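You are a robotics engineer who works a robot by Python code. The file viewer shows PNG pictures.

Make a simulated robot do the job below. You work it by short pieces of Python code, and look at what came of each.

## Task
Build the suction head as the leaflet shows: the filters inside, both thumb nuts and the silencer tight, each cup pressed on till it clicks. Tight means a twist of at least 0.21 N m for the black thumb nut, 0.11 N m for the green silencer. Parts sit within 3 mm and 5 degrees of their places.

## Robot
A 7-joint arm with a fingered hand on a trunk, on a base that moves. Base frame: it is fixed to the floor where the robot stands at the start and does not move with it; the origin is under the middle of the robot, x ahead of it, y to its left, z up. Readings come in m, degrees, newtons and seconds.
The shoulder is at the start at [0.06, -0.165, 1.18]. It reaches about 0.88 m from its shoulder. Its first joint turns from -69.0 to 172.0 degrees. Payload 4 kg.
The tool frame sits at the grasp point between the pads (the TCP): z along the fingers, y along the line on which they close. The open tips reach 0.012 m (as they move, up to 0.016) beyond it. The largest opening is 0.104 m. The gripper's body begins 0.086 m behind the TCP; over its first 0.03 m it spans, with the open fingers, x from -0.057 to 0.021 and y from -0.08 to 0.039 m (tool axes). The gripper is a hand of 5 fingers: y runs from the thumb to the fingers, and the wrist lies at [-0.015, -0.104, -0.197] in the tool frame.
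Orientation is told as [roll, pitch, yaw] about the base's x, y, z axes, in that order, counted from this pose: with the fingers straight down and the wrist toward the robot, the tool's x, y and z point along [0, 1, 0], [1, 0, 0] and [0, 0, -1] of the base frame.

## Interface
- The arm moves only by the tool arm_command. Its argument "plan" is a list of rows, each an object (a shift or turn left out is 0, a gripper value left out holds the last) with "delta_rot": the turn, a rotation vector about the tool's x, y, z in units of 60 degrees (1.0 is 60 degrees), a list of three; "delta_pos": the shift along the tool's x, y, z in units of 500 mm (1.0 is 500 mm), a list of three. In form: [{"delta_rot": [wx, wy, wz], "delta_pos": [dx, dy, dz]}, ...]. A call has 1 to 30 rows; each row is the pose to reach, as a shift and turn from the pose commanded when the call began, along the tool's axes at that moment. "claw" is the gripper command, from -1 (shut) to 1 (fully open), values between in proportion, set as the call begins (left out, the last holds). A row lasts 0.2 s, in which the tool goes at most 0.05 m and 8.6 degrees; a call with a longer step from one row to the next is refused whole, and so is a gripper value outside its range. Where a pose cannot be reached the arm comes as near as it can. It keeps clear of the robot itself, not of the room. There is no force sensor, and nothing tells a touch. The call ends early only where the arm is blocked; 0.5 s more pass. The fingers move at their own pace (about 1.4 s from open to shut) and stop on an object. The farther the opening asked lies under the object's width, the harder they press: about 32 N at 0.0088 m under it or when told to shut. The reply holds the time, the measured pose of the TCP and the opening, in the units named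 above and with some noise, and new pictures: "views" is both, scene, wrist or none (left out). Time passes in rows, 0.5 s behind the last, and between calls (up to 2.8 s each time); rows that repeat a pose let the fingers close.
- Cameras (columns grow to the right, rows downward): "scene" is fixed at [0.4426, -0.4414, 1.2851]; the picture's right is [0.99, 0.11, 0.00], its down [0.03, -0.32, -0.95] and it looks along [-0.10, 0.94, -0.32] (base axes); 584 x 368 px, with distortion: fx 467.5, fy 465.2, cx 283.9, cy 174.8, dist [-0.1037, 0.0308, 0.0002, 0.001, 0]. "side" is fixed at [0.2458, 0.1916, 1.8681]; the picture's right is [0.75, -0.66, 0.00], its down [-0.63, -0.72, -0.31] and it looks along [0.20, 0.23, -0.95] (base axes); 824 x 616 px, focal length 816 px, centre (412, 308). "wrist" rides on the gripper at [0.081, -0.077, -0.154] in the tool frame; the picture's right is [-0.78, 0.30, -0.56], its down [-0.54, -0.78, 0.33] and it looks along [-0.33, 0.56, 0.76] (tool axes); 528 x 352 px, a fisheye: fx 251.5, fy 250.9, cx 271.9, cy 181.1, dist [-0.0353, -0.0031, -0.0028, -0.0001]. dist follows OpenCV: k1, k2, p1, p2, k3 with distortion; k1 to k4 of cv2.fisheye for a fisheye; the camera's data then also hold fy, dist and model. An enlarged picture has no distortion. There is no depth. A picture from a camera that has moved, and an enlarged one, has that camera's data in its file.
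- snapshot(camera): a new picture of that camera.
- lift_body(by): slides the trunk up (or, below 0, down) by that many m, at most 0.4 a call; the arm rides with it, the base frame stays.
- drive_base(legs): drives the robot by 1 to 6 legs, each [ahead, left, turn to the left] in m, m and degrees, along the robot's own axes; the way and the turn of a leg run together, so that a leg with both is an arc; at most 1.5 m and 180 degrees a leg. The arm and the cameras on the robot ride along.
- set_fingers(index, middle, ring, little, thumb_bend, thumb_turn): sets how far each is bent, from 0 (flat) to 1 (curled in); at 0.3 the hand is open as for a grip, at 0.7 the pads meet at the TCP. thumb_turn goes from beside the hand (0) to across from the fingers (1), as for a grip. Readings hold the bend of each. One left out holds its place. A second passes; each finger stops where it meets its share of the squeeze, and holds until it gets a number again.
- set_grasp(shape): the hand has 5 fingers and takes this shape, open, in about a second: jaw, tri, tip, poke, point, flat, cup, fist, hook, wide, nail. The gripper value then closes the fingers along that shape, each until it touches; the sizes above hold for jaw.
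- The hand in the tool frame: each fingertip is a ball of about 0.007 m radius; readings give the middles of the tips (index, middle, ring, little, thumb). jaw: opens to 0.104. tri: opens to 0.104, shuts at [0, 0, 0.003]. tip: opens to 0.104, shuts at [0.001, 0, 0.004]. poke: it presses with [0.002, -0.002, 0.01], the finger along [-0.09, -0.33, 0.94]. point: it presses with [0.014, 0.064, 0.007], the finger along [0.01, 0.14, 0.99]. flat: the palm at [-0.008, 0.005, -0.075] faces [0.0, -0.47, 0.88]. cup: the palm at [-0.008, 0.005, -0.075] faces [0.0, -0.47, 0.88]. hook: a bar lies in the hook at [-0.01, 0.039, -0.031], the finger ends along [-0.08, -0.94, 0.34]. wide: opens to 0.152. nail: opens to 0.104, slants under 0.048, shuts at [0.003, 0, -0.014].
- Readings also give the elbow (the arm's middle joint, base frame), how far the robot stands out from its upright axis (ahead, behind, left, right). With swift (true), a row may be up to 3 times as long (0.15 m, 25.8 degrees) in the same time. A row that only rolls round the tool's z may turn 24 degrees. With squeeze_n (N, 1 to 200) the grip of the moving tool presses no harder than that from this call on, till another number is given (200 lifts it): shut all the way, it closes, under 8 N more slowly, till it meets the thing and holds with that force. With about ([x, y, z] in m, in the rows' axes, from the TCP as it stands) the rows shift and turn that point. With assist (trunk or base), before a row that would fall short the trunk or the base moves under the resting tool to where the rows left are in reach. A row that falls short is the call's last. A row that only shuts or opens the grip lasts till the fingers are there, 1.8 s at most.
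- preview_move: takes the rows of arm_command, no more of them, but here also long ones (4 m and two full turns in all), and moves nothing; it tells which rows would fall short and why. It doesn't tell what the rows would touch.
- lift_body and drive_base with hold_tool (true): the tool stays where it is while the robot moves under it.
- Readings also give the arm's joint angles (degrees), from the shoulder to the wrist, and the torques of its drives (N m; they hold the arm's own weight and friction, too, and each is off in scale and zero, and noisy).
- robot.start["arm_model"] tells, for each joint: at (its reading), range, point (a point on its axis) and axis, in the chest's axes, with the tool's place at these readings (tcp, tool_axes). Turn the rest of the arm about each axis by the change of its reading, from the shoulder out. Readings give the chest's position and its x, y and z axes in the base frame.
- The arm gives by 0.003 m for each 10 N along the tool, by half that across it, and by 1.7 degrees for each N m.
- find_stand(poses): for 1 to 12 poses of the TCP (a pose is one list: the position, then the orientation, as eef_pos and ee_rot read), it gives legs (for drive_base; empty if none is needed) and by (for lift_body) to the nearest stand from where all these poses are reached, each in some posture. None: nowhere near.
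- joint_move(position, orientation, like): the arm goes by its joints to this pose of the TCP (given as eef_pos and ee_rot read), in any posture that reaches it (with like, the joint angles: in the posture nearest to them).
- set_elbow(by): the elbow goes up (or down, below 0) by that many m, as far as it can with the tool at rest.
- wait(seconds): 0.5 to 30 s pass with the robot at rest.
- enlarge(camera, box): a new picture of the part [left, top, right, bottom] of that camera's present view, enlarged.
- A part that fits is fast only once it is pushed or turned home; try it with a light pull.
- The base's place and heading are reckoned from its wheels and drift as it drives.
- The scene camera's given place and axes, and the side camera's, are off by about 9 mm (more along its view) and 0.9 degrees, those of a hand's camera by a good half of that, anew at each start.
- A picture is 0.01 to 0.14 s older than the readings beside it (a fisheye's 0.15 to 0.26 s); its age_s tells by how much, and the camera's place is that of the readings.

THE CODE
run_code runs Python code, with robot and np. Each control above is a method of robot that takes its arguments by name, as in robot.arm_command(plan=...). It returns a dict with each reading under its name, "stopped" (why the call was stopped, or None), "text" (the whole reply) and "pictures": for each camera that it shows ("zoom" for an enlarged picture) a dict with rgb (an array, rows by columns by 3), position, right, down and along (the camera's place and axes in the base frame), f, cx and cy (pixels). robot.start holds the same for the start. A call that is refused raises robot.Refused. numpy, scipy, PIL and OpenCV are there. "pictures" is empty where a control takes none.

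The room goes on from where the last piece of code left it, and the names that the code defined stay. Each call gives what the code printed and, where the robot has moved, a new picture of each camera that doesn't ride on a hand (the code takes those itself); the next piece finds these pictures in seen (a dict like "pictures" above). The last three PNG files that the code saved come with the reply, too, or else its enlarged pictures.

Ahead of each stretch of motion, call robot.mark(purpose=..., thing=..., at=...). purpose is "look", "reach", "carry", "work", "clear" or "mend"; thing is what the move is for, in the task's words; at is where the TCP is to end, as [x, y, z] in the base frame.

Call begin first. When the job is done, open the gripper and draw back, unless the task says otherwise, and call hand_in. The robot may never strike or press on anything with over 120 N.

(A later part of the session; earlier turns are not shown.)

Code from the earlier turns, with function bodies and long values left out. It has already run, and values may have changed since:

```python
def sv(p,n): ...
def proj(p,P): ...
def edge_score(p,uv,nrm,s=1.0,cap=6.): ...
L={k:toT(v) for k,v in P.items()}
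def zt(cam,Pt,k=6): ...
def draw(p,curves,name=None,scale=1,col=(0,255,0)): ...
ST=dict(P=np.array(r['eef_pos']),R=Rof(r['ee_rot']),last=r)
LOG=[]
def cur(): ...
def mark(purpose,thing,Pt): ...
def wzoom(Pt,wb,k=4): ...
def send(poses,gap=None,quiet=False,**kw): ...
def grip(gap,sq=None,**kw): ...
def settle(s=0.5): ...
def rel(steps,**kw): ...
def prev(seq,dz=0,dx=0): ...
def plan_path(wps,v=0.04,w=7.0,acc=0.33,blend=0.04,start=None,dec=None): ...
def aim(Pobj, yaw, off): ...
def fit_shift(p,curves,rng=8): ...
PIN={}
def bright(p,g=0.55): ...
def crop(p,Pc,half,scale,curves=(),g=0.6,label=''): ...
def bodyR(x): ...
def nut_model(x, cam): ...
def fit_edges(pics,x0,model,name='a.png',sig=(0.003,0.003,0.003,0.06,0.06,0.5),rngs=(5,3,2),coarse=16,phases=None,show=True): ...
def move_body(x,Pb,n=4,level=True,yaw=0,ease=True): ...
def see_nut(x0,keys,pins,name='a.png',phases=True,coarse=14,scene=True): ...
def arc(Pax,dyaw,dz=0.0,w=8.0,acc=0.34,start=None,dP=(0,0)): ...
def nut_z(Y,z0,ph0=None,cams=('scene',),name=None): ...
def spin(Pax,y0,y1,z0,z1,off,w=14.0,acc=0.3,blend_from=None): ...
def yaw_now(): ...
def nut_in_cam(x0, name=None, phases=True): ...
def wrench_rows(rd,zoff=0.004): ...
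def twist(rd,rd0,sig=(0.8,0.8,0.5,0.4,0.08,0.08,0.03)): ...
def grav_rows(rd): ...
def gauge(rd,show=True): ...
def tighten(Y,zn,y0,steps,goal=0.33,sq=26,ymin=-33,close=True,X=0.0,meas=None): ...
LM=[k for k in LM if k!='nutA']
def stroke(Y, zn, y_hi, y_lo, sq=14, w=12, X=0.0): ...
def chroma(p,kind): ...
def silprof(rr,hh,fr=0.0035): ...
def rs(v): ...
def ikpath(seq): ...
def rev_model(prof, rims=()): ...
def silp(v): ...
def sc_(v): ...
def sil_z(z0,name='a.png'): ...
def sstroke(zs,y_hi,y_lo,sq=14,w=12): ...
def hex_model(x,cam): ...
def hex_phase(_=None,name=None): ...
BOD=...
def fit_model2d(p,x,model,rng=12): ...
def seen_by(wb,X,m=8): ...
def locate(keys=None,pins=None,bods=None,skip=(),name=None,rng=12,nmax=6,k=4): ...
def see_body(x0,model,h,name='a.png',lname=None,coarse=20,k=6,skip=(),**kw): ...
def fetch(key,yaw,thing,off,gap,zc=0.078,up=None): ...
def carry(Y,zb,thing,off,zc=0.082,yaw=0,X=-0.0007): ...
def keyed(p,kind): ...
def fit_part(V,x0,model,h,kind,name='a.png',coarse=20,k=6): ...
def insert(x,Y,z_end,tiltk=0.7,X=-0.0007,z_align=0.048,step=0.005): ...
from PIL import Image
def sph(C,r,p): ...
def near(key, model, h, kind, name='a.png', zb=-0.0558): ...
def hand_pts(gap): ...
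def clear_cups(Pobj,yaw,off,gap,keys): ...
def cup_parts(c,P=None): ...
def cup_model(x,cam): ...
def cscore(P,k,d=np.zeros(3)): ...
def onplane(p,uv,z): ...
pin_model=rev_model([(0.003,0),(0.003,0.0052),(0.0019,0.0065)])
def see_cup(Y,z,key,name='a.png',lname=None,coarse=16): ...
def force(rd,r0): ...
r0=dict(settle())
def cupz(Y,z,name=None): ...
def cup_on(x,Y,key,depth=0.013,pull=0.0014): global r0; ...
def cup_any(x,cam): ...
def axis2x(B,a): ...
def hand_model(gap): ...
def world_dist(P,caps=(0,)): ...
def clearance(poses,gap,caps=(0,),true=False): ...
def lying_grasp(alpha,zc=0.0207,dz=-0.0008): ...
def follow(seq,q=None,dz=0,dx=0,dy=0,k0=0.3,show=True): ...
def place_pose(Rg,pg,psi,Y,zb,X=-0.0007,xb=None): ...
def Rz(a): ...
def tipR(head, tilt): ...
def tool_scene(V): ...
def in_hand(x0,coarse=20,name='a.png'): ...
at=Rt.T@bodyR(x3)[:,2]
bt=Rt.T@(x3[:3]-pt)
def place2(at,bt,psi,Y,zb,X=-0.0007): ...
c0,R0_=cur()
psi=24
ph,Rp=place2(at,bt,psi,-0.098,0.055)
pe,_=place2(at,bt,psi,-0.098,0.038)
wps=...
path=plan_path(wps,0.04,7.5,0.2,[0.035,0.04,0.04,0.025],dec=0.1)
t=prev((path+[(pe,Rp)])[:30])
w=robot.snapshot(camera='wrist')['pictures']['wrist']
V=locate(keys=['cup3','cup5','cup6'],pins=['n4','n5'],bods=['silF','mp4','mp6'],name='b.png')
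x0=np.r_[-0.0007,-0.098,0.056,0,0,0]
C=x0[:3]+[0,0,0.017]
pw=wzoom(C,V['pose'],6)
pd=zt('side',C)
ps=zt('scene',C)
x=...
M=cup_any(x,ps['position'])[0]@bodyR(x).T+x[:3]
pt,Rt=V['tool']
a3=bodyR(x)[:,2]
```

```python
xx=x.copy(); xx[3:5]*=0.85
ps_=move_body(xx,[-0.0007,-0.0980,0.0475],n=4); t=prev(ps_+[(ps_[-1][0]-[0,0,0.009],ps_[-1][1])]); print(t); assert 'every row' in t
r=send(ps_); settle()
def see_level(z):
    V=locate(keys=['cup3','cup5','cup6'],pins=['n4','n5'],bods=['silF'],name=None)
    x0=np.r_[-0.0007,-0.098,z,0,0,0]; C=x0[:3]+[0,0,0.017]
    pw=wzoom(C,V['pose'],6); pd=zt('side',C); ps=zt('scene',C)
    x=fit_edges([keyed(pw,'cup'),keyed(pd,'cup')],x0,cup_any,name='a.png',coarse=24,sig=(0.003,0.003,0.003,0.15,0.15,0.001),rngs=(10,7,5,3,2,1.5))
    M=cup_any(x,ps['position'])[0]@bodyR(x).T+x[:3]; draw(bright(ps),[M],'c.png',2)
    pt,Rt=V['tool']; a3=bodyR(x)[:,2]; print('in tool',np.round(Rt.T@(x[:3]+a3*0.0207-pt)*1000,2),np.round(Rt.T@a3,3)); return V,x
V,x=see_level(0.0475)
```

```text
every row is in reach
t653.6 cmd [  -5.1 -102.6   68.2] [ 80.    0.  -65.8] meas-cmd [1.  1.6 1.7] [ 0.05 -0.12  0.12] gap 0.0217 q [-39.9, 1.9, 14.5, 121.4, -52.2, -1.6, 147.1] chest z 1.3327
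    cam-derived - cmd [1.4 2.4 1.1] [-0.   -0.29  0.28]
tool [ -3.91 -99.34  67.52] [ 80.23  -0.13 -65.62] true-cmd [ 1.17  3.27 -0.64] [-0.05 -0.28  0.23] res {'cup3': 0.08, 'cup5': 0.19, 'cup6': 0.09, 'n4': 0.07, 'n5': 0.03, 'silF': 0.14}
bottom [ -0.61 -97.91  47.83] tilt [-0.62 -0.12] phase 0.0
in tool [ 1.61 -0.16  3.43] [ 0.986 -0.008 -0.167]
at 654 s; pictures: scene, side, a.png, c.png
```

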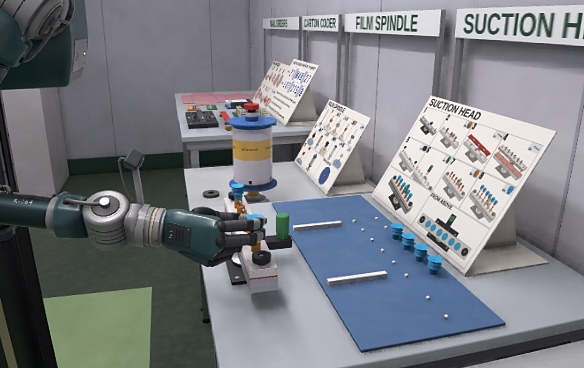

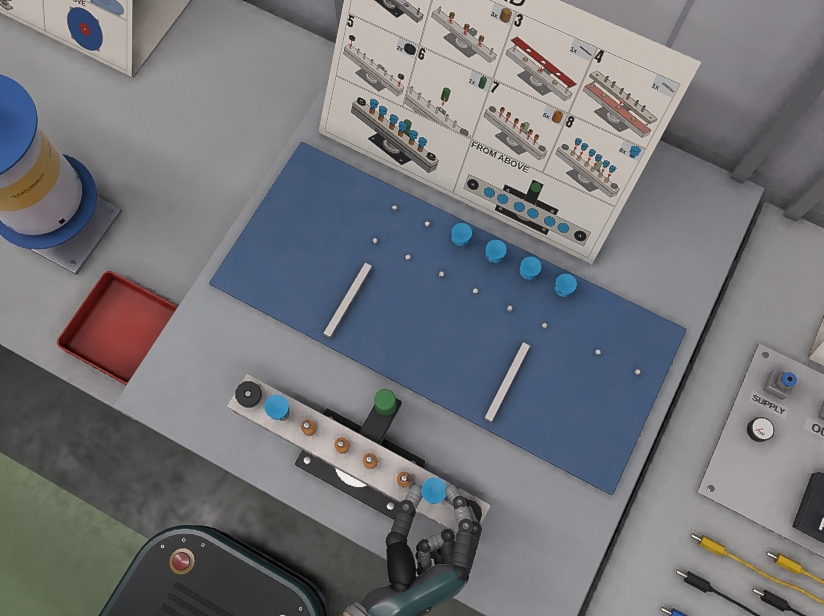

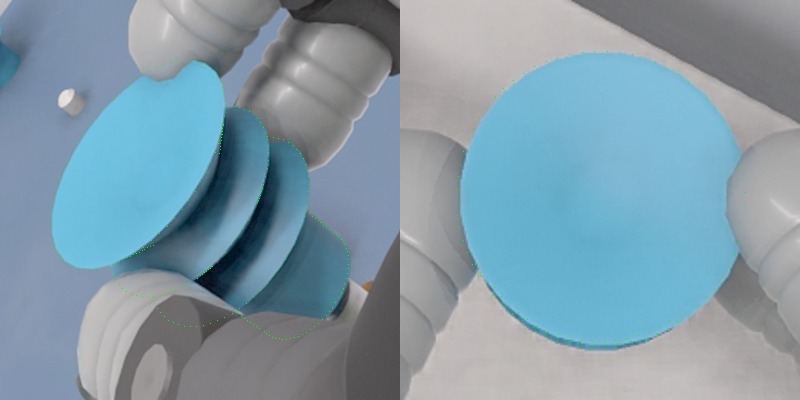

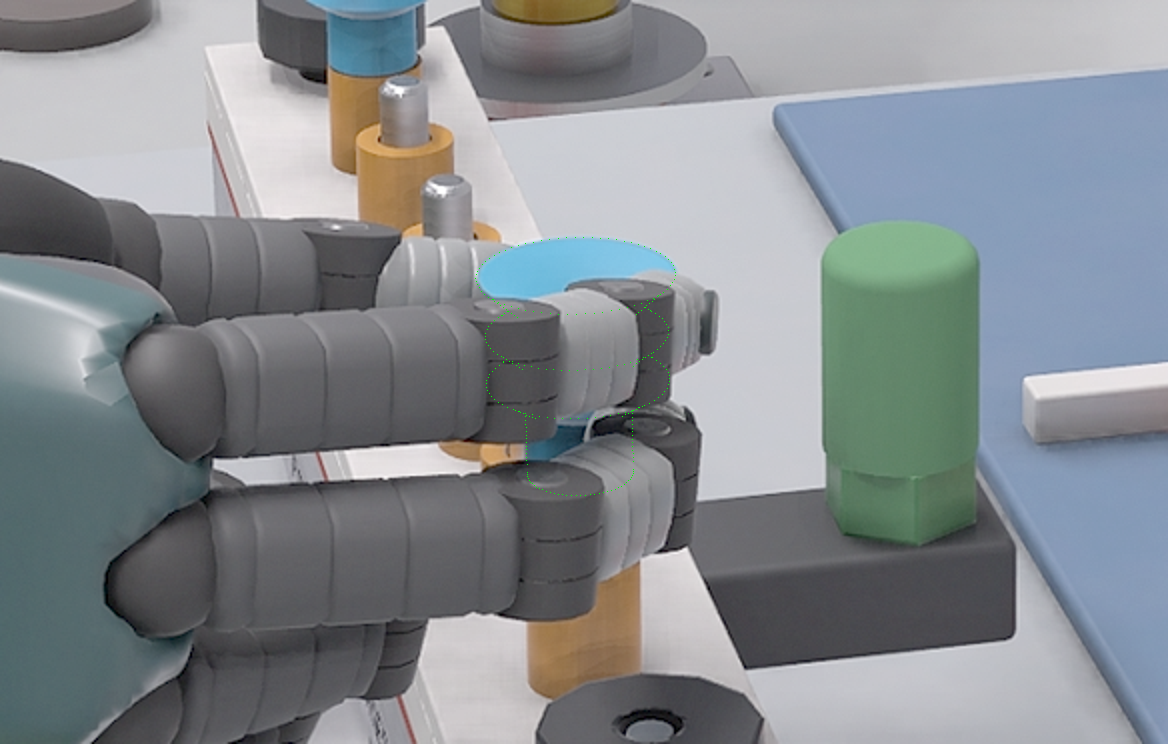

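```python
rh=dict(ST['last']); r=rel([[0,0,-1.5],[0,0,-3.2],[0,0,-5],[0,0,-7],[0,0,-9]]); force(r,rh); settle()
V,x=see_level(0.039)
```

```text
t655.6 cmd [  -5.1 -102.6   59.2] [ 80.    0.  -65.8] meas-cmd [ 0.8  0.9 -0.4] [ 0.05 -0.12  0.12] gap 0.0193 q [-39.0, -0.1, 15.7, 119.4, -52.5, 1.0, 146.2] chest z 1.3327
    cam-derived - cmd [1.5 1.5 0.3] [ 0.13 -0.28  0.31]
t655.6 F [ 1.9 -0.3 -0.7] M [ 0.    0.01 -0.06] dtau [ 0.53 -0.54 -0.04 -0.14  0.03 -0.16 -0.02] gap 0.0193 tips [[7.5, 17.2, 4.6], [-9.1, 14.6, 4.9], [0.9, -16.0, 2.7]]
tool [ -4.13 -99.68  57.62] [ 80.24  -0.08 -65.62] true-cmd [ 0.95  2.93 -1.55] [ 0.   -0.27  0.22] res {'cup3': 0.09, 'cup5': 0.17, 'cup6': 0.07, 'n4': 0.07, 'n5': 0.08, 'silF': 0.22}
bottom [ -0.03 -98.45  38.98] tilt [-0.69 -1.95] phase 30.0
in tool [2.65 0.06 3.3 ] [ 0.98  -0.024 -0.195]
at 656 s; pictures: scene, side, a.png, c.png
```

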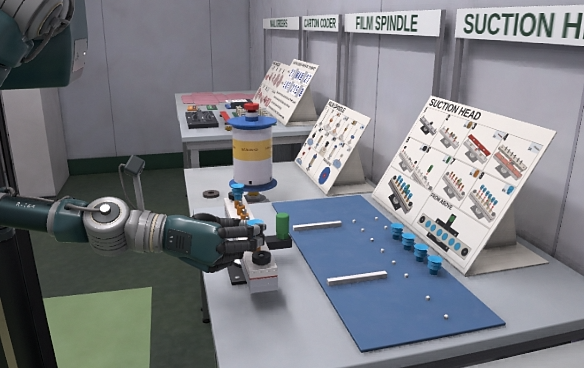

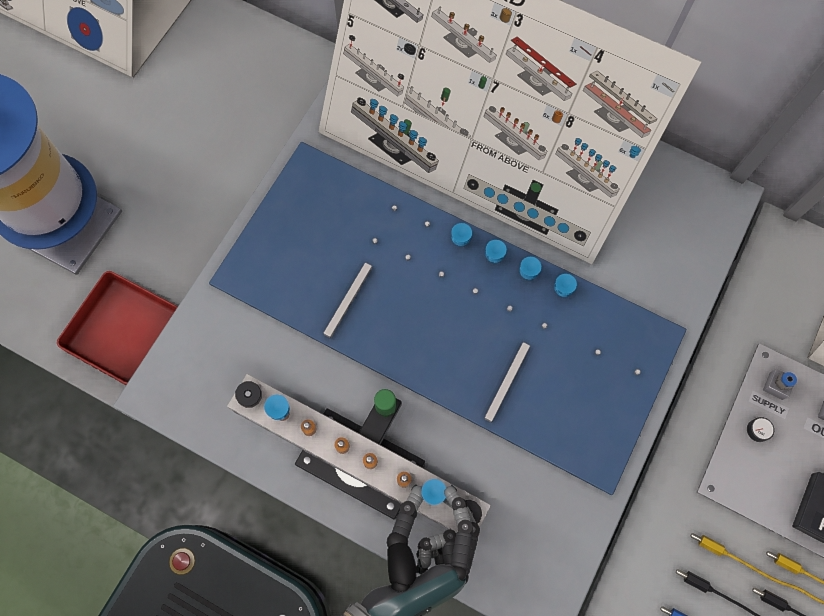

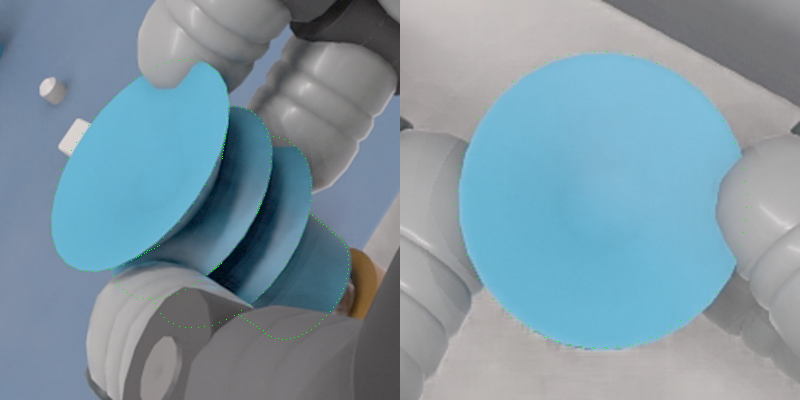

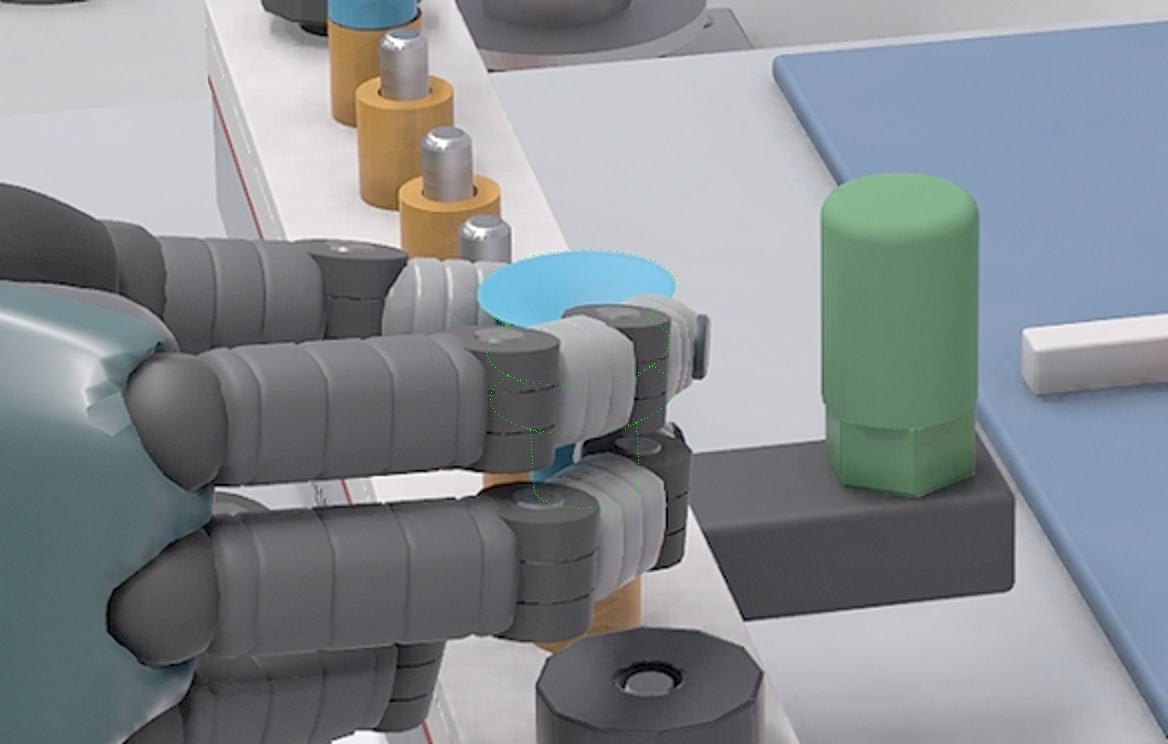

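```python
c,R=cur(); mark('clear','cup',c); r=grip(0.038,10)
V,x=see_level(0.0355)
CUPOFF=np.array([0.0008,-0.0010,0.0235])
c0,R0_=cur(); pg,Rg=aim([*L['cup3'][:2],-0.0558],0,CUPOFF)
for h1,h2,t2 in ((46,55,30),(35,45,30),(50,70,40),(30,40,15)):
    wps=[(c0+[0,0,0.055],Rz(4)@R0_),(np.array([0.12,-0.09,0.12]),tipR(h1,70)),(np.array([0.22,-0.03,0.10]),tipR(h2,t2)),(np.r_[pg[:2],0.05],Rg),(pg,Rg)]
    path=plan_path(wps,0.04,7.8,0.3,[0.03,0.05,0.05,0.04],dec=0.1); o=follow(path,show=False)
    print(h1,h2,t2,len(path),prev(path[:30])[:200]); print('  ',clearance(path,38,caps=(0,5)),np.round(np.degrees(o[-1][0])),[round(a[2]) for a in o])
```

```text
t657.4 gap 0.0377 bend [0.56, 0.56, 0.96, 0.96, 0.56, 1.0] tips [[8.7, 26.0, 3.5], [-8.4, 26.6, 4.1], [0.6, -27.7, 2.9]]
 drop n5 6.61
tool [ -4.25 -99.87  57.52] [ 80.28  -0.1  -65.6 ] true-cmd [ 0.83  2.74 -1.64] [-0.   -0.32  0.24] res {'cup3': 0.05, 'cup5': 0.21, 'cup6': 0.13, 'n4': 0.09, 'silF': 0.12}
bottom [ -0.51 -97.9   36.1 ] tilt [ 0.15 -0.83] phase 0.0
in tool [-0.05 -0.32  3.99] [ 0.983 -0.002 -0.183]
46 55 30 22 every row is in reach
   {'bar': (12.2, 0, [-43, 22, -37]), 'nutR': (8.8, 0, [-43, 22, -37]), 'n6': (5.2, 0, [0, -27, 3])} [ 51.  21. -57.  55.  31. -49.  35.] [22, 18, 16, 19, 23, 27, 27, 29, 31, 35, 40, 45, 48, 49, 51, 52, 50, 47, 46, 45, 44, 44]
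35 45 30 23 every row is in reach
   {'bar': (12.1, 0, [-43, 22, -37]), 'nutR': (8.8, 0, [-43, 22, -37]), 'n6': (5.2, 0, [0, -27, 3])} [ 50.  21. -54.  55.  29. -50.  33.] [22, 18, 16, 18, 20, 23, 24, 26, 29, 33, 39, 40, 42, 44, 46, 48, 50, 49, 46, 45, 44, 44, 44]
50 70 40 21 every row is in reach
   {'bar': (12.4, 0, [-43, 22, -37]), 'nutR': (8.8, 0, [-43, 22, -37]), 'n6': (5.3, 0, [0, -27, 3])} [ 52.  22. -60.  55.  32. -49.  36.] [22, 18, 16, 19, 24, 29, 32, 35, 39, 44, 48, 52, 57, 58, 55, 52, 48, 47, 46, 45, 45]
30 40 15 25 every row is in reach
   {'bar': (12.0, 0, [-43, 22, -37]), 'nutR': (8.8, 0, [-43, 22, -37]), 'n6': (5.1, 0, [0, -27, 3])} [ 48.  20. -50.  55.  27. -51.  31.] [22, 18, 16, 17, 19, 21, 21, 22, 25, 28, 32, 27, 22, 25, 29, 33, 38, 42, 46, 47, 44, 44, 43, 43, 43]
at 657 s; pictures: scene, side, a.png, c.png
```

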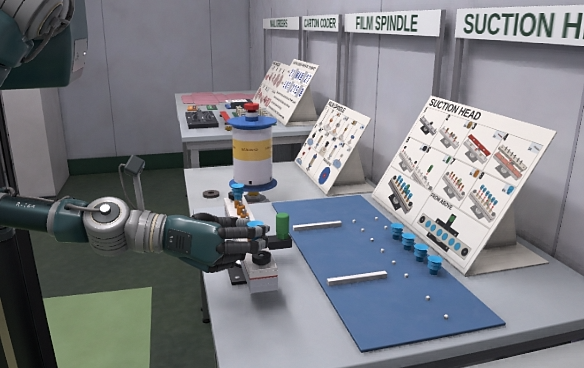

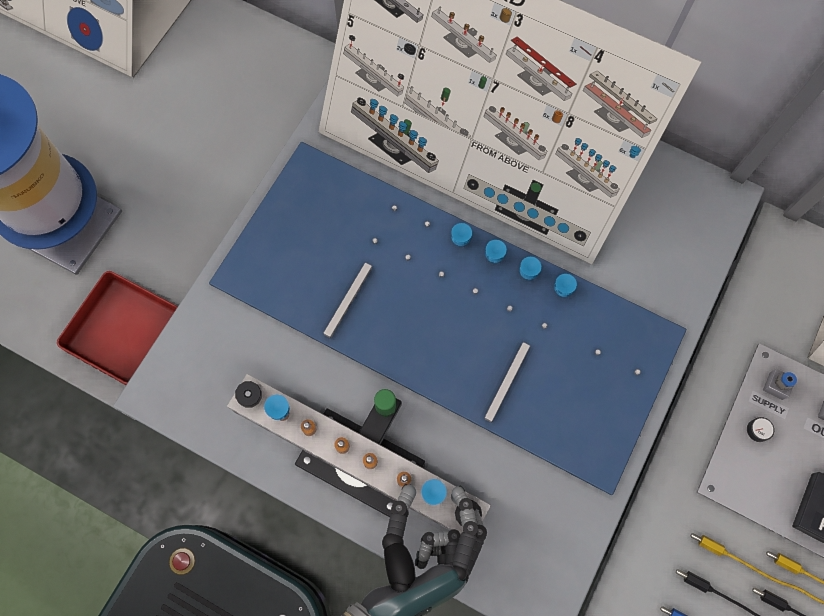

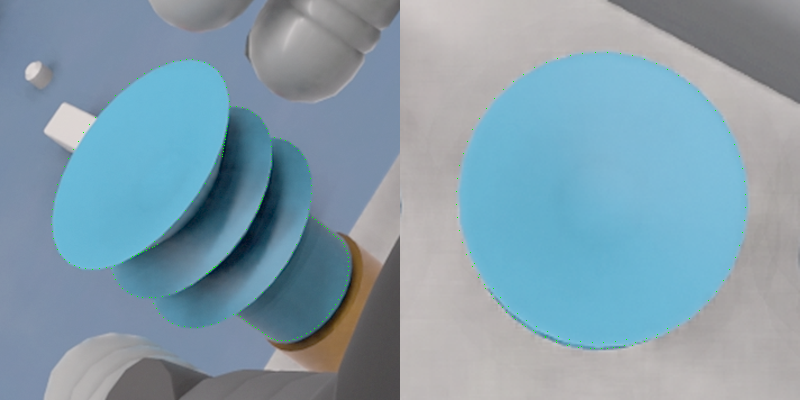

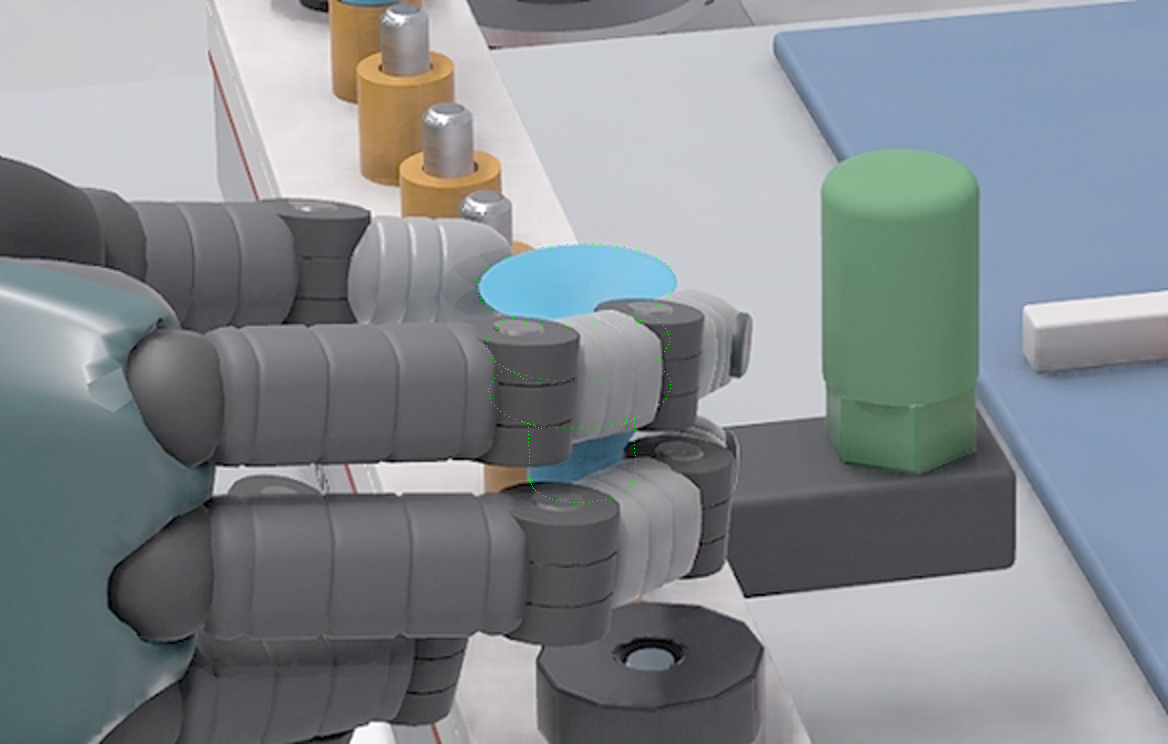

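```python
CUPOFF=np.array([0.0008,-0.0010,0.0228]); PIN['n6']['h']=0
c0,R0_=cur(); pg,Rg=aim([*L['cup3'][:2],-0.0558],0,CUPOFF)
wps=[(c0+[0,0,0.066],Rz(4)@R0_),(np.array([0.12,-0.09,0.13]),tipR(48,70)),(np.array([0.22,-0.03,0.10]),tipR(68,36)),(np.r_[pg[:2],0.05],Rg),(pg,Rg)]
path=plan_path(wps,0.04,7.8,0.3,[0.025,0.05,0.05,0.04],dec=0.08); t=prev(path); print(len(path),t,clearance(path[2:],38,caps=(0,5))); assert 'every row' in t
mark('reach','cup',pg); r=send(path); settle()
V,x=near('cup3',cup_model,0.029,'cup')
pt,Rt=V['tool']; print('by L',np.round(Rt.T@(np.r_[L['cup3'][:2],-0.0558]-pt)*1000,2))
sv(zt('scene',L['cup3'],6),'c.png')
xx=fit_edges([keyed(zt(cm,np.array([-0.0007,-0.098,0.05])),'cup') for cm in ('scene','side')],np.r_[-0.0007,-0.098,0.036,0,0,0],cup_model,name='b.png',sig=(0.003,0.003,0.003,0.08,0.08,0.001))
```

```text
22 every row is in reach {}
t662.9 cmd [319.   23.1 -32. ] [-0.2 -0.1 -0.1] meas-cmd [2.5 3.1 1.1] [-0.01 -0.16  0.03] gap 0.0383 q [60.7, 25.5, -80.6, 57.0, 41.1, -43.7, 47.7] chest z 1.3314
    cam-derived - cmd [ 1.4  2.7 -0.2] [ 0.16 -0.06  0.11]
bottom [318.78  27.15 -54.16] tilt [ 0.23 -0.07] phase 0.0
tool [320.55  26.02 -31.91] part in tool [ 1.16 -1.83 22.24]
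by L [-0.91 -0.7  23.89]
bottom [  1.91 -83.2   29.32] tilt [ 0.84 -0.09] phase 0.0
at 663 s; pictures: scene, side, a.png, c.png, b.png
```

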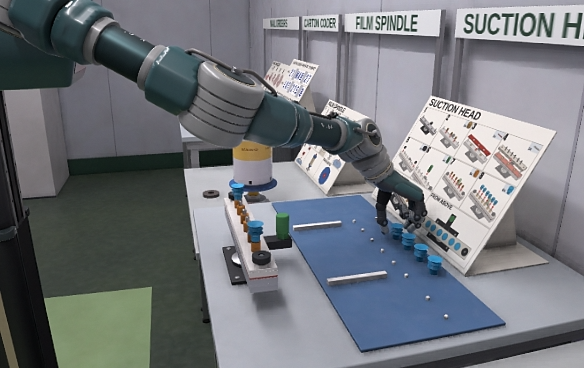

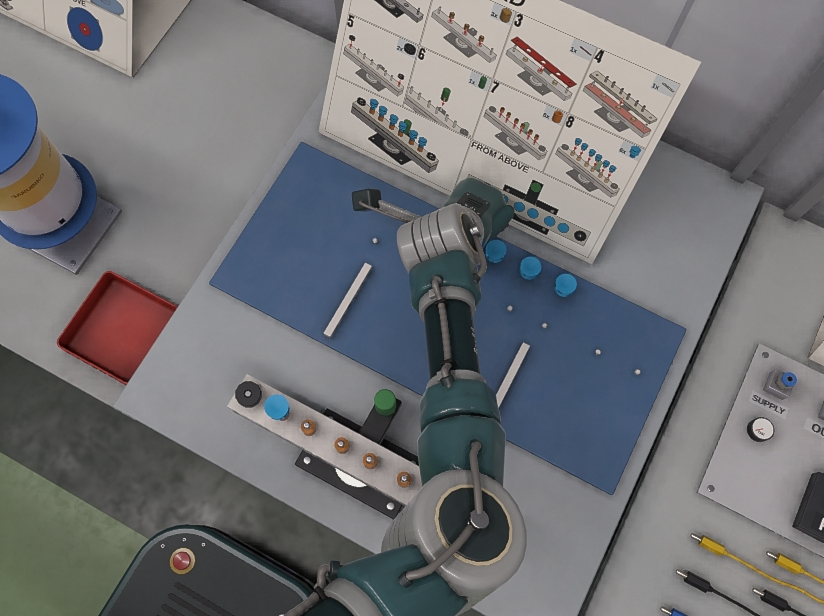

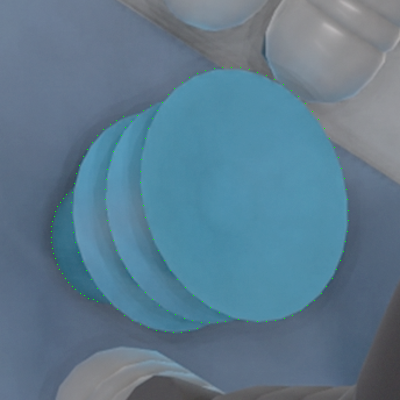

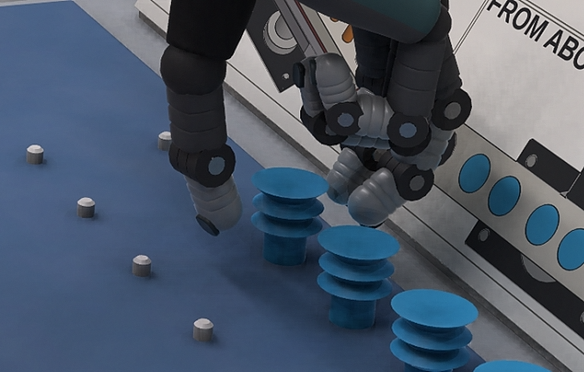

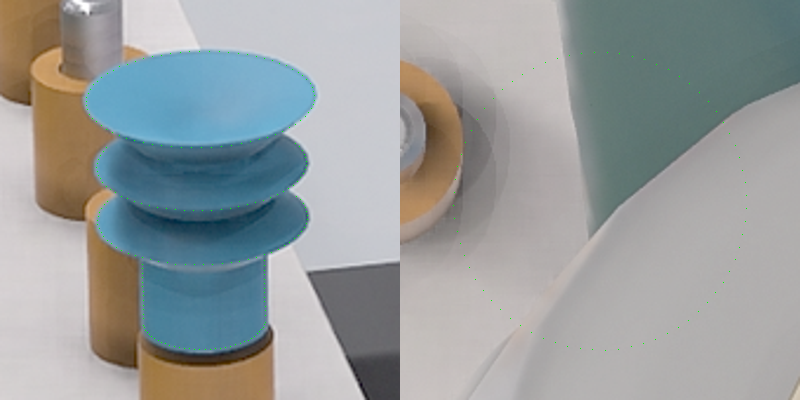

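```python
LM.remove('cup3')
for k_,y_ in (('cp2',0.0751),('cp3',0.0251)): BOD[k_]=(np.r_[0.3199,y_,-0.0559,0,0,0],pin_model,0.004)
r=grip(0.0,11)
CH=np.array([0.0004,-0.0012,0.0228])
r=carry(0.0621,0.0500,'cup',CH,zc=0.090)
print([np.round(np.array(ST['last']['fingertips'][i])*1000,1).tolist() for i in (0,1,4)])
V,x=see_cup(0.0621,0.050,'n2',lname='b.png',coarse=20)
sv(zt('scene',np.array([-0.0007,0.062,0.05]),6),'c.png')
```

```text
t664.7 gap 0.019 bend [0.64, 0.63, 0.95, 0.96, 0.62, 1.0] tips [[8.3, 15.8, 3.7], [-8.6, 15.6, 3.8], [0.4, -19.9, 3.1]]
t669.1 cmd [-1.4 60.5 73.8] [-0.2 -0.1 -0.1] meas-cmd [1.2 1.7 0.8] [ 0.09 -0.06 -0.07] gap 0.0174 q [53.0, 53.8, -86.4, 138.1, 18.8, -85.4, 86.0] chest z 1.3331
    cam-derived - cmd [ 1.   3.3 -2. ] [0.25 0.13 0.15]
[[8.2, 15.0, 3.6], [-7.6, 15.2, 4.4], [-1.4, -18.5, 3.0]]
tool [-0.87 61.91 73.07] [ 0.03  0.15 -0.07] true-cmd [ 0.53  1.41 -0.73] [0.29 0.23 0.08] res {'nutL': 0.01, 'mp1': 0.03, 'mp2': 0.08, 'mp3': 0.05, 'cp1': 0.09, 'cp2': 0.08, 'cp3': 0.13}
bottom [-1.55 62.91 49.91] tilt [3.27 1.22] phase 0.0
   in tool [ 0.99 -0.62 23.17]
at 670 s; pictures: scene, side, b.png, a.png, c.png
```

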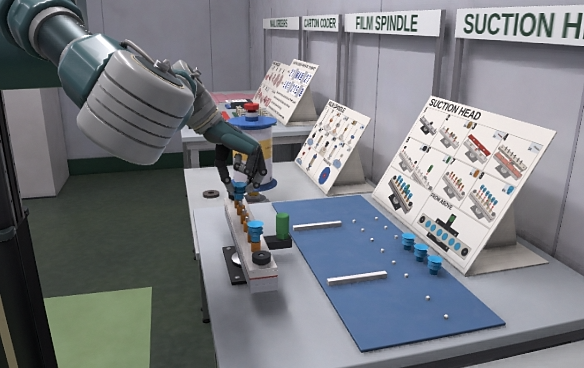

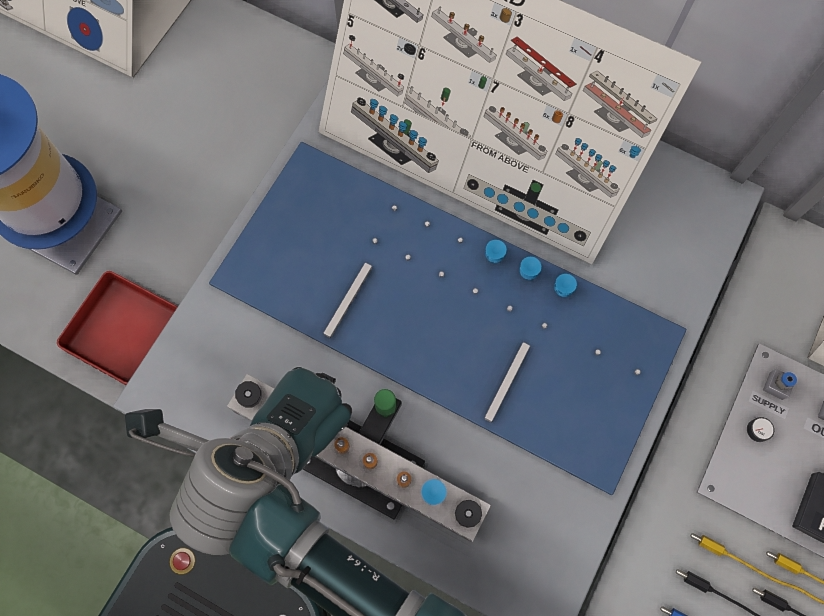

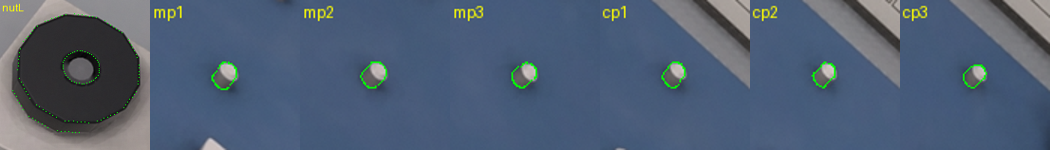

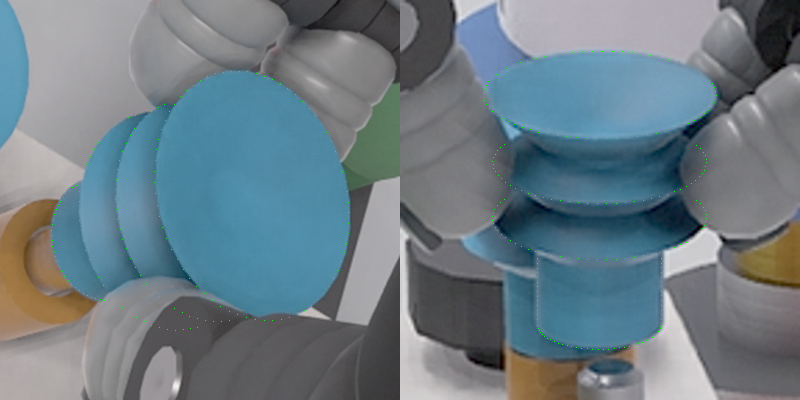

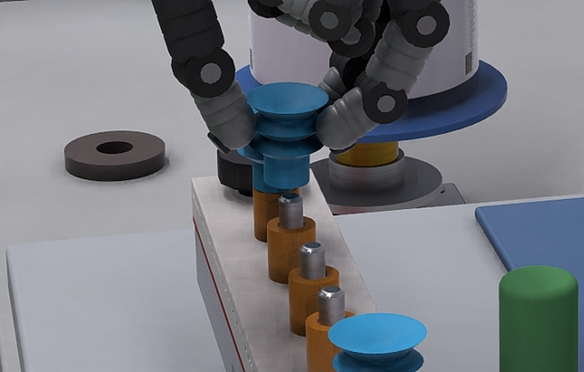

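```python
def press_check(Y,key,zc,depth=0.0068,pull=0.0013,sq=20):
    c,R=cur(); P=lambda z:(np.r_[c[:2],z],R)
    mark('work','cup',np.r_[c[:2],zc-depth])
    r=send([P(zc+0.0005),P(zc-0.002),P(zc-depth+0.0018),P(zc-depth)],gap=0.0,squeeze_n=sq); w=force(r,r0)
    V,x=see_cup(Y,0.0351,key); sv(zt('scene',np.array([-0.0007,Y,0.045]),6),'c.png')
    if w[2]>-6 or abs(x[2]-0.0351)>0.0006: print('press not as expected'); return V,x,w
    mark('work','cup',np.r_[c[:2],zc+pull])
    r=send([P(zc-0.0035),P(zc-0.0005),P(zc+pull),P(zc+pull)]); w=force(r,r0)
    V,x=see_cup(Y,0.0351,key); sv(zt('scene',np.array([-0.0007,Y,0.045]),6),'c.png'); return V,x,w
def cup_on(x,Y,key,**kw):
    global r0
    rh=dict(ST['last']); r=insert(x,Y-0.0002,0.0378,tiltk=0.85); w=force(r,rh)
    if w[2]<-3.5: print('resistance on the way in'); return None
    r0=dict(r); return press_check(Y,key,cur()[0][2]-(0.0378-0.0351),**kw)
out=cup_on(x,0.0621,'n2')
```

```text
t671.5 cmd [-1.  60.6 61.8] [-3.  -1.1 -0.1] meas-cmd [1.2 1.5 1.3] [ 0.07 -0.12 -0.1 ] gap 0.0156 q [51.8, 51.6, -88.1, 136.7, 14.9, -87.9, 85.7] chest z 1.3313
    cam-derived - cmd [ 1.3  1.8 -2.5] [0.22 0.1  0.1 ]
t671.5 F [ 1.2  0.7 -0.5] M [-0.05 -0.09 -0.05] dtau [ 0.11 -0.79  0.14 -0.23 -0.33  0.03  0.05] gap 0.0156 tips [[8.5, 12.7, 3.2], [-9.5, 12.5, 3.3], [0.2, -14.1, 2.5]]
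t672.5 cmd [-1.  60.6 52.3] [-3.  -1.1 -0.1] meas-cmd [0.1 1.1 4.6] [ 0.17 -0.42  0.  ] gap 0.0134 q [51.1, 51.4, -88.4, 136.0, 13.9, -87.3, 85.8] chest z 1.3335
    cam-derived - cmd [0.7 2.5 4.3] [ 0.36 -0.06  0.15]
t672.5 F [ 2.2  1.4 -7.6] M [-0.03  0.1   0.04] dtau [-1.73 -0.39 -1.27 -1.8   0.57  0.27 -0.04] gap 0.0134 tips [[8.5, 12.7, 3.2], [-8.8, 10.8, 3.5], [0.2, -13.6, 1.5]]
tool [-0.08 62.29 55.33] [-2.73 -1.23 -0.06] true-cmd [0.91 1.64 3.05] [ 0.29 -0.1   0.07] res {'nutL': 0.02, 'mp1': 0.07, 'mp2': 0.06, 'mp3': 0.17, 'cp1': 0.12, 'cp2': 0.16, 'cp3': 0.02}
bottom [-0.42 61.1  34.95] tilt [-6.03  2.09] phase 0.0
   in tool [-0.22 -0.77 20.4 ]
t673.4 cmd [-1.  60.6 60.4] [-3.  -1.1 -0.1] meas-cmd [1.6 0.8 0.4] [-0.03  0.18 -0.  ] gap 0.013 q [51.4, 51.5, -88.0, 136.4, 14.7, -87.7, 85.6] chest z 1.3325
    cam-derived - cmd [ 0.3  2.5 -2. ] [0.31 0.22 0.09]
t673.4 F [ 1.2 -0.5  2.5] M [0.05 0.01 0.05] dtau [ 1.16  0.76  1.15  0.15 -0.5   0.04  0.  ] gap 0.013 tips [[8.5, 12.7, 3.2], [-8.8, 10.8, 3.5], [0.2, -13.6, 1.5]]
tool [-0.17 62.22 56.78] [-2.74 -1.   -0.04] true-cmd [ 0.82  1.57 -3.6 ] [0.29 0.13 0.09] res {'nutL': 0.02, 'mp1': 0.08, 'mp2': 0.08, 'mp3': 0.16, 'cp1': 0.12, 'cp2': 0.13, 'cp3': 0.02}
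bottom [-0.64 61.44 36.49] tilt [-5.58  1.43] phase 0.0
   in tool [ 0.19 -0.82 20.3 ]
at 673 s; pictures: scene, side, a.png, c.png
```

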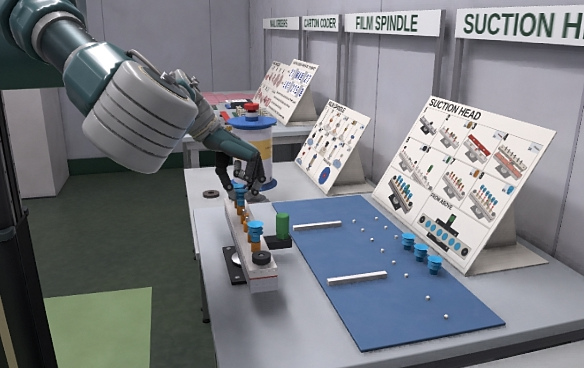

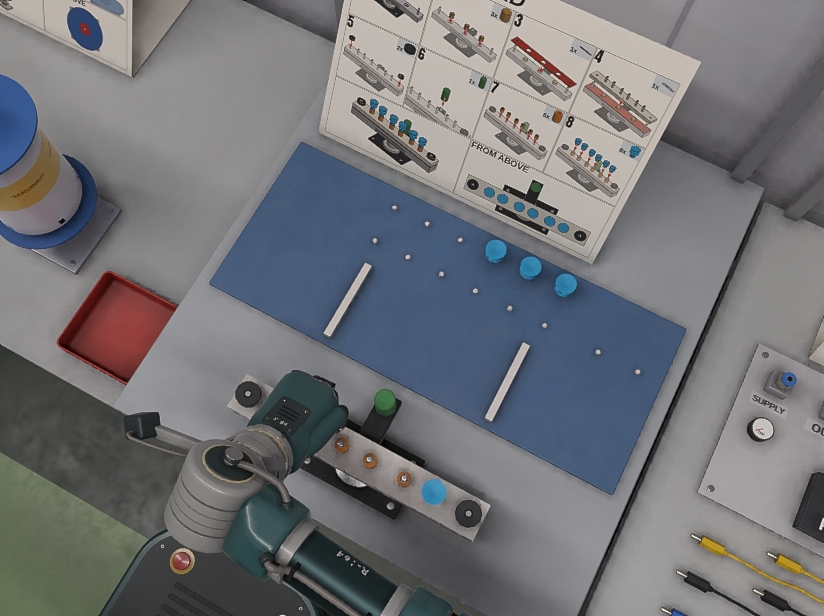

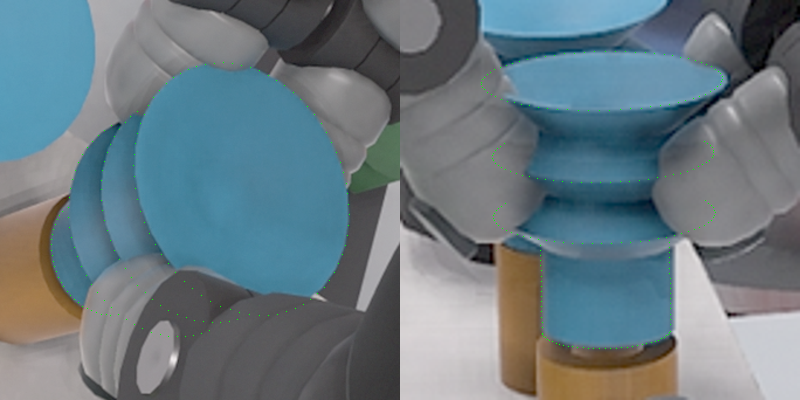

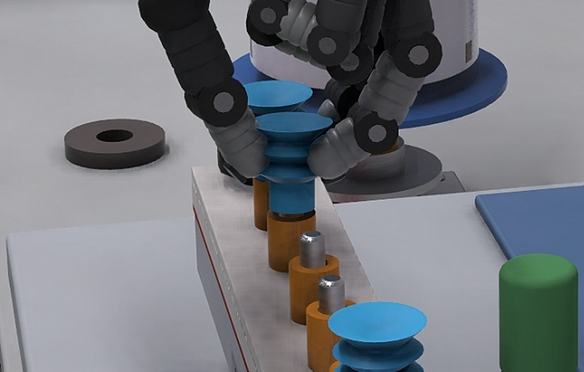

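```python
c,R=cur(); mark('mend','cup',c+[0,0,0.002])
ps_=move_body(x,[-0.0007,0.0619,0.0385],n=4); r=send(ps_); r0=dict(settle())
V,x=see_cup(0.0621,0.039,'n2'); sv(zt('scene',np.array([-0.0007,0.062,0.045]),6),'c.png')
```

```text
t674.5 cmd [-0.4 60.2 49.1] [-6.3 -2.4 -0. ] meas-cmd [-0.1  2.5  7.3] [ 0.53 -0.19  0.02] gap 0.013 q [51.0, 49.3, -89.2, 135.6, 11.8, -91.0, 85.0] chest z 1.3318
    cam-derived - cmd [0.3 2.4 5.5] [0.62 0.01 0.02]
tool [-0.44 62.38 54.59] [-5.61 -2.37  0.05] true-cmd [-0.07  2.14  5.49] [ 0.68 -0.01  0.1 ] res {'nutL': 0.03, 'mp1': 0.13, 'mp2': 0.04, 'mp3': 0.1, 'cp1': 0.04, 'cp2': 0.05, 'cp3': 0.09}
bottom [-0.86 62.11 35.39] tilt [-1.32  1.85] phase 30.0
   in tool [ 1.62 -1.22 19.1 ]
at 675 s; pictures: scene, side, a.png, c.png
```

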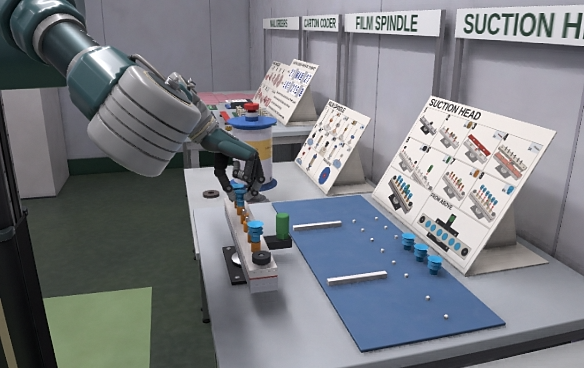

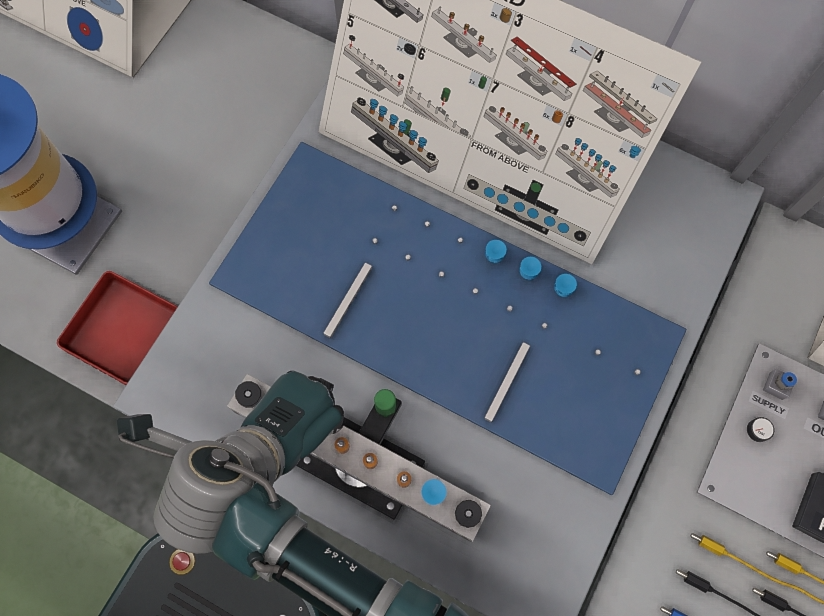

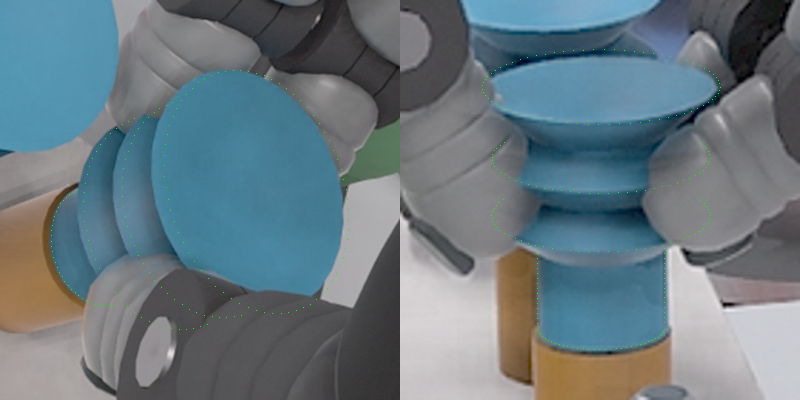

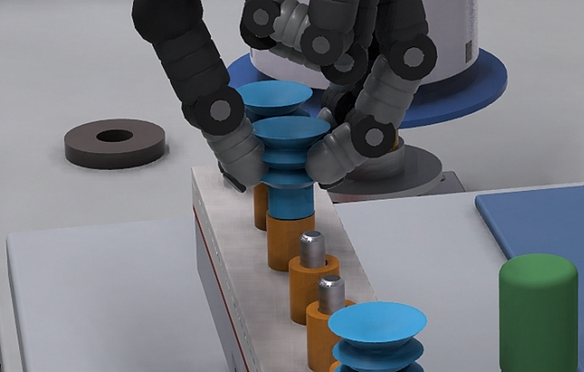

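```python
def fit_cup(V,Y,z,name='a.png',tilts=((0,0),(4,0),(-4,0),(0,4),(0,-4))):
    C=np.array([-0.0007,Y,z+0.0145]); pp=[keyed(wzoom(C,V['pose'],6),'cup'),keyed(zt('scene',C),'cup')]; best=None
    for t_ in tilts:
        x_=fit_edges(pp,np.r_[-0.0007,Y,z,np.radians(t_),0],cup_model,name=None,coarse=10,sig=(0.003,0.003,0.003,0.1,0.1,0.001),rngs=(7,5,3,2,1.5),show=False); s=0
        for q in pp:
            M=cup_model(x_,q['position']); Rb=bodyR(x_); X=x_[:3]+M[0]@Rb.T; uv=proj(q,X); t=proj(q,X+M[1]@Rb.T*1e-4)-uv; t/=np.linalg.norm(t,axis=1,keepdims=True); s+=edge_score(q,uv,np.stack([t[:,1],-t[:,0]],1),1.0)
        if best is None or s>best[0]: best=(s,x_)
    x_=fit_edges(pp,best[1],cup_model,name=name,coarse=0,sig=(0.003,0.003,0.003,0.1,0.1,0.001),rngs=(2,1.5))
    pt,Rt=V['tool']; print('   in tool',np.round(Rt.T@(x_[:3]-pt)*1000,2)); return x_
def see_cup(Y,z,key,name='a.png',lname=None,coarse=16):
    V=locate(skip=[key],name=lname); return V,fit_cup(V,Y,z,name)
V,x=see_cup(0.0621,0.0351,'n2'); force(ST['last'],LOG[-4][2])
```

```text
tool [-0.46 62.38 54.62] [-5.61 -2.36  0.05] true-cmd [-0.09  2.14  5.52] [ 0.68 -0.01  0.1 ] res {'nutL': 0.03, 'mp1': 0.13, 'mp2': 0.04, 'mp3': 0.09, 'cp1': 0.04, 'cp2': 0.04, 'cp3': 0.09}
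bottom [-0.43 61.68 34.87] tilt [-3.96  0.2 ] phase 0.0
   in tool [ 1.24 -0.79 19.7 ]
t675.2 F [  1.9   0.2 -11.7] M [ 0.04 -0.07  0.06] dtau [-2.98  1.04 -2.98 -2.52  0.83  0.19 -0.05] gap 0.0138 tips [[9.1, 11.4, 3.7], [-8.8, 10.8, 3.5], [0.2, -13.6, 1.5]]
at 675 s; pictures: a.png
```

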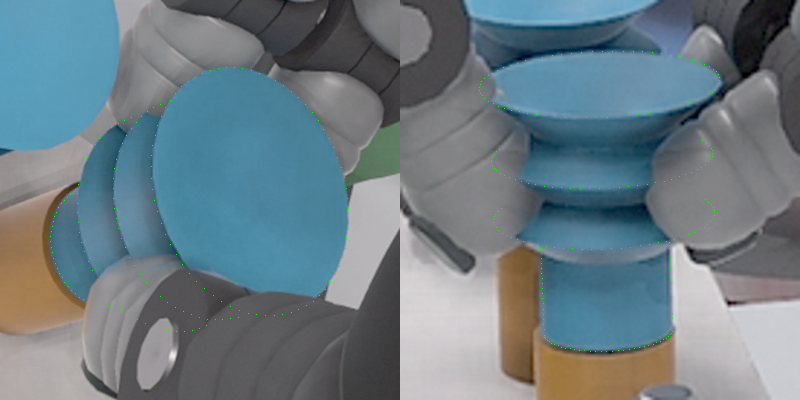

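```python
GROOVE=np.array([0.0007,-0.0010,0.0208])
pg,Rg=aim([-0.0007,0.0620,0.0351],0,GROOVE); pg=pg+[0.0008,-0.0003,0.0005]; mark('mend','cup',pg)
c,R=cur(); r=send([(c+[0,0,0.003],R)]+plan_path([(pg,Rg)],0.004,2.2,0.5,start=(c+[0,0,0.003],R),dec=0.4),gap=0.034); settle()
V,x=see_cup(0.0621,0.0355,'n2'); sv(zt('scene',np.array([-0.0007,0.062,0.045]),6),'c.png')
```

```text
t676.9 cmd [-0.8 59.8 57.4] [-0.2 -0.1 -0.1] meas-cmd [0.8 0.9 0.3] [ 0.29 -0.16 -0.07] gap 0.0323 q [51.5, 53.9, -87.7, 136.3, 16.2, -83.1, 86.5] chest z 1.3333
    cam-derived - cmd [ 1.8  1.  -1. ] [ 0.33 -0.01  0.09]
tool [ 0.28 60.69 55.98] [ 0.21  0.   -0.09] true-cmd [ 1.08  0.89 -1.42] [0.46 0.08 0.06] res {'nutL': 0.03, 'mp1': 0.21, 'mp2': 0.02, 'mp3': 0.03, 'cp1': 0.12, 'cp2': 0.05, 'cp3': 0.07}
bottom [-0.78 61.65 35.23] tilt [-0.19 -0.24] phase 30.0
   in tool [ 0.87 -1.06 20.75]
at 677 s; pictures: scene, side, a.png, c.png
```

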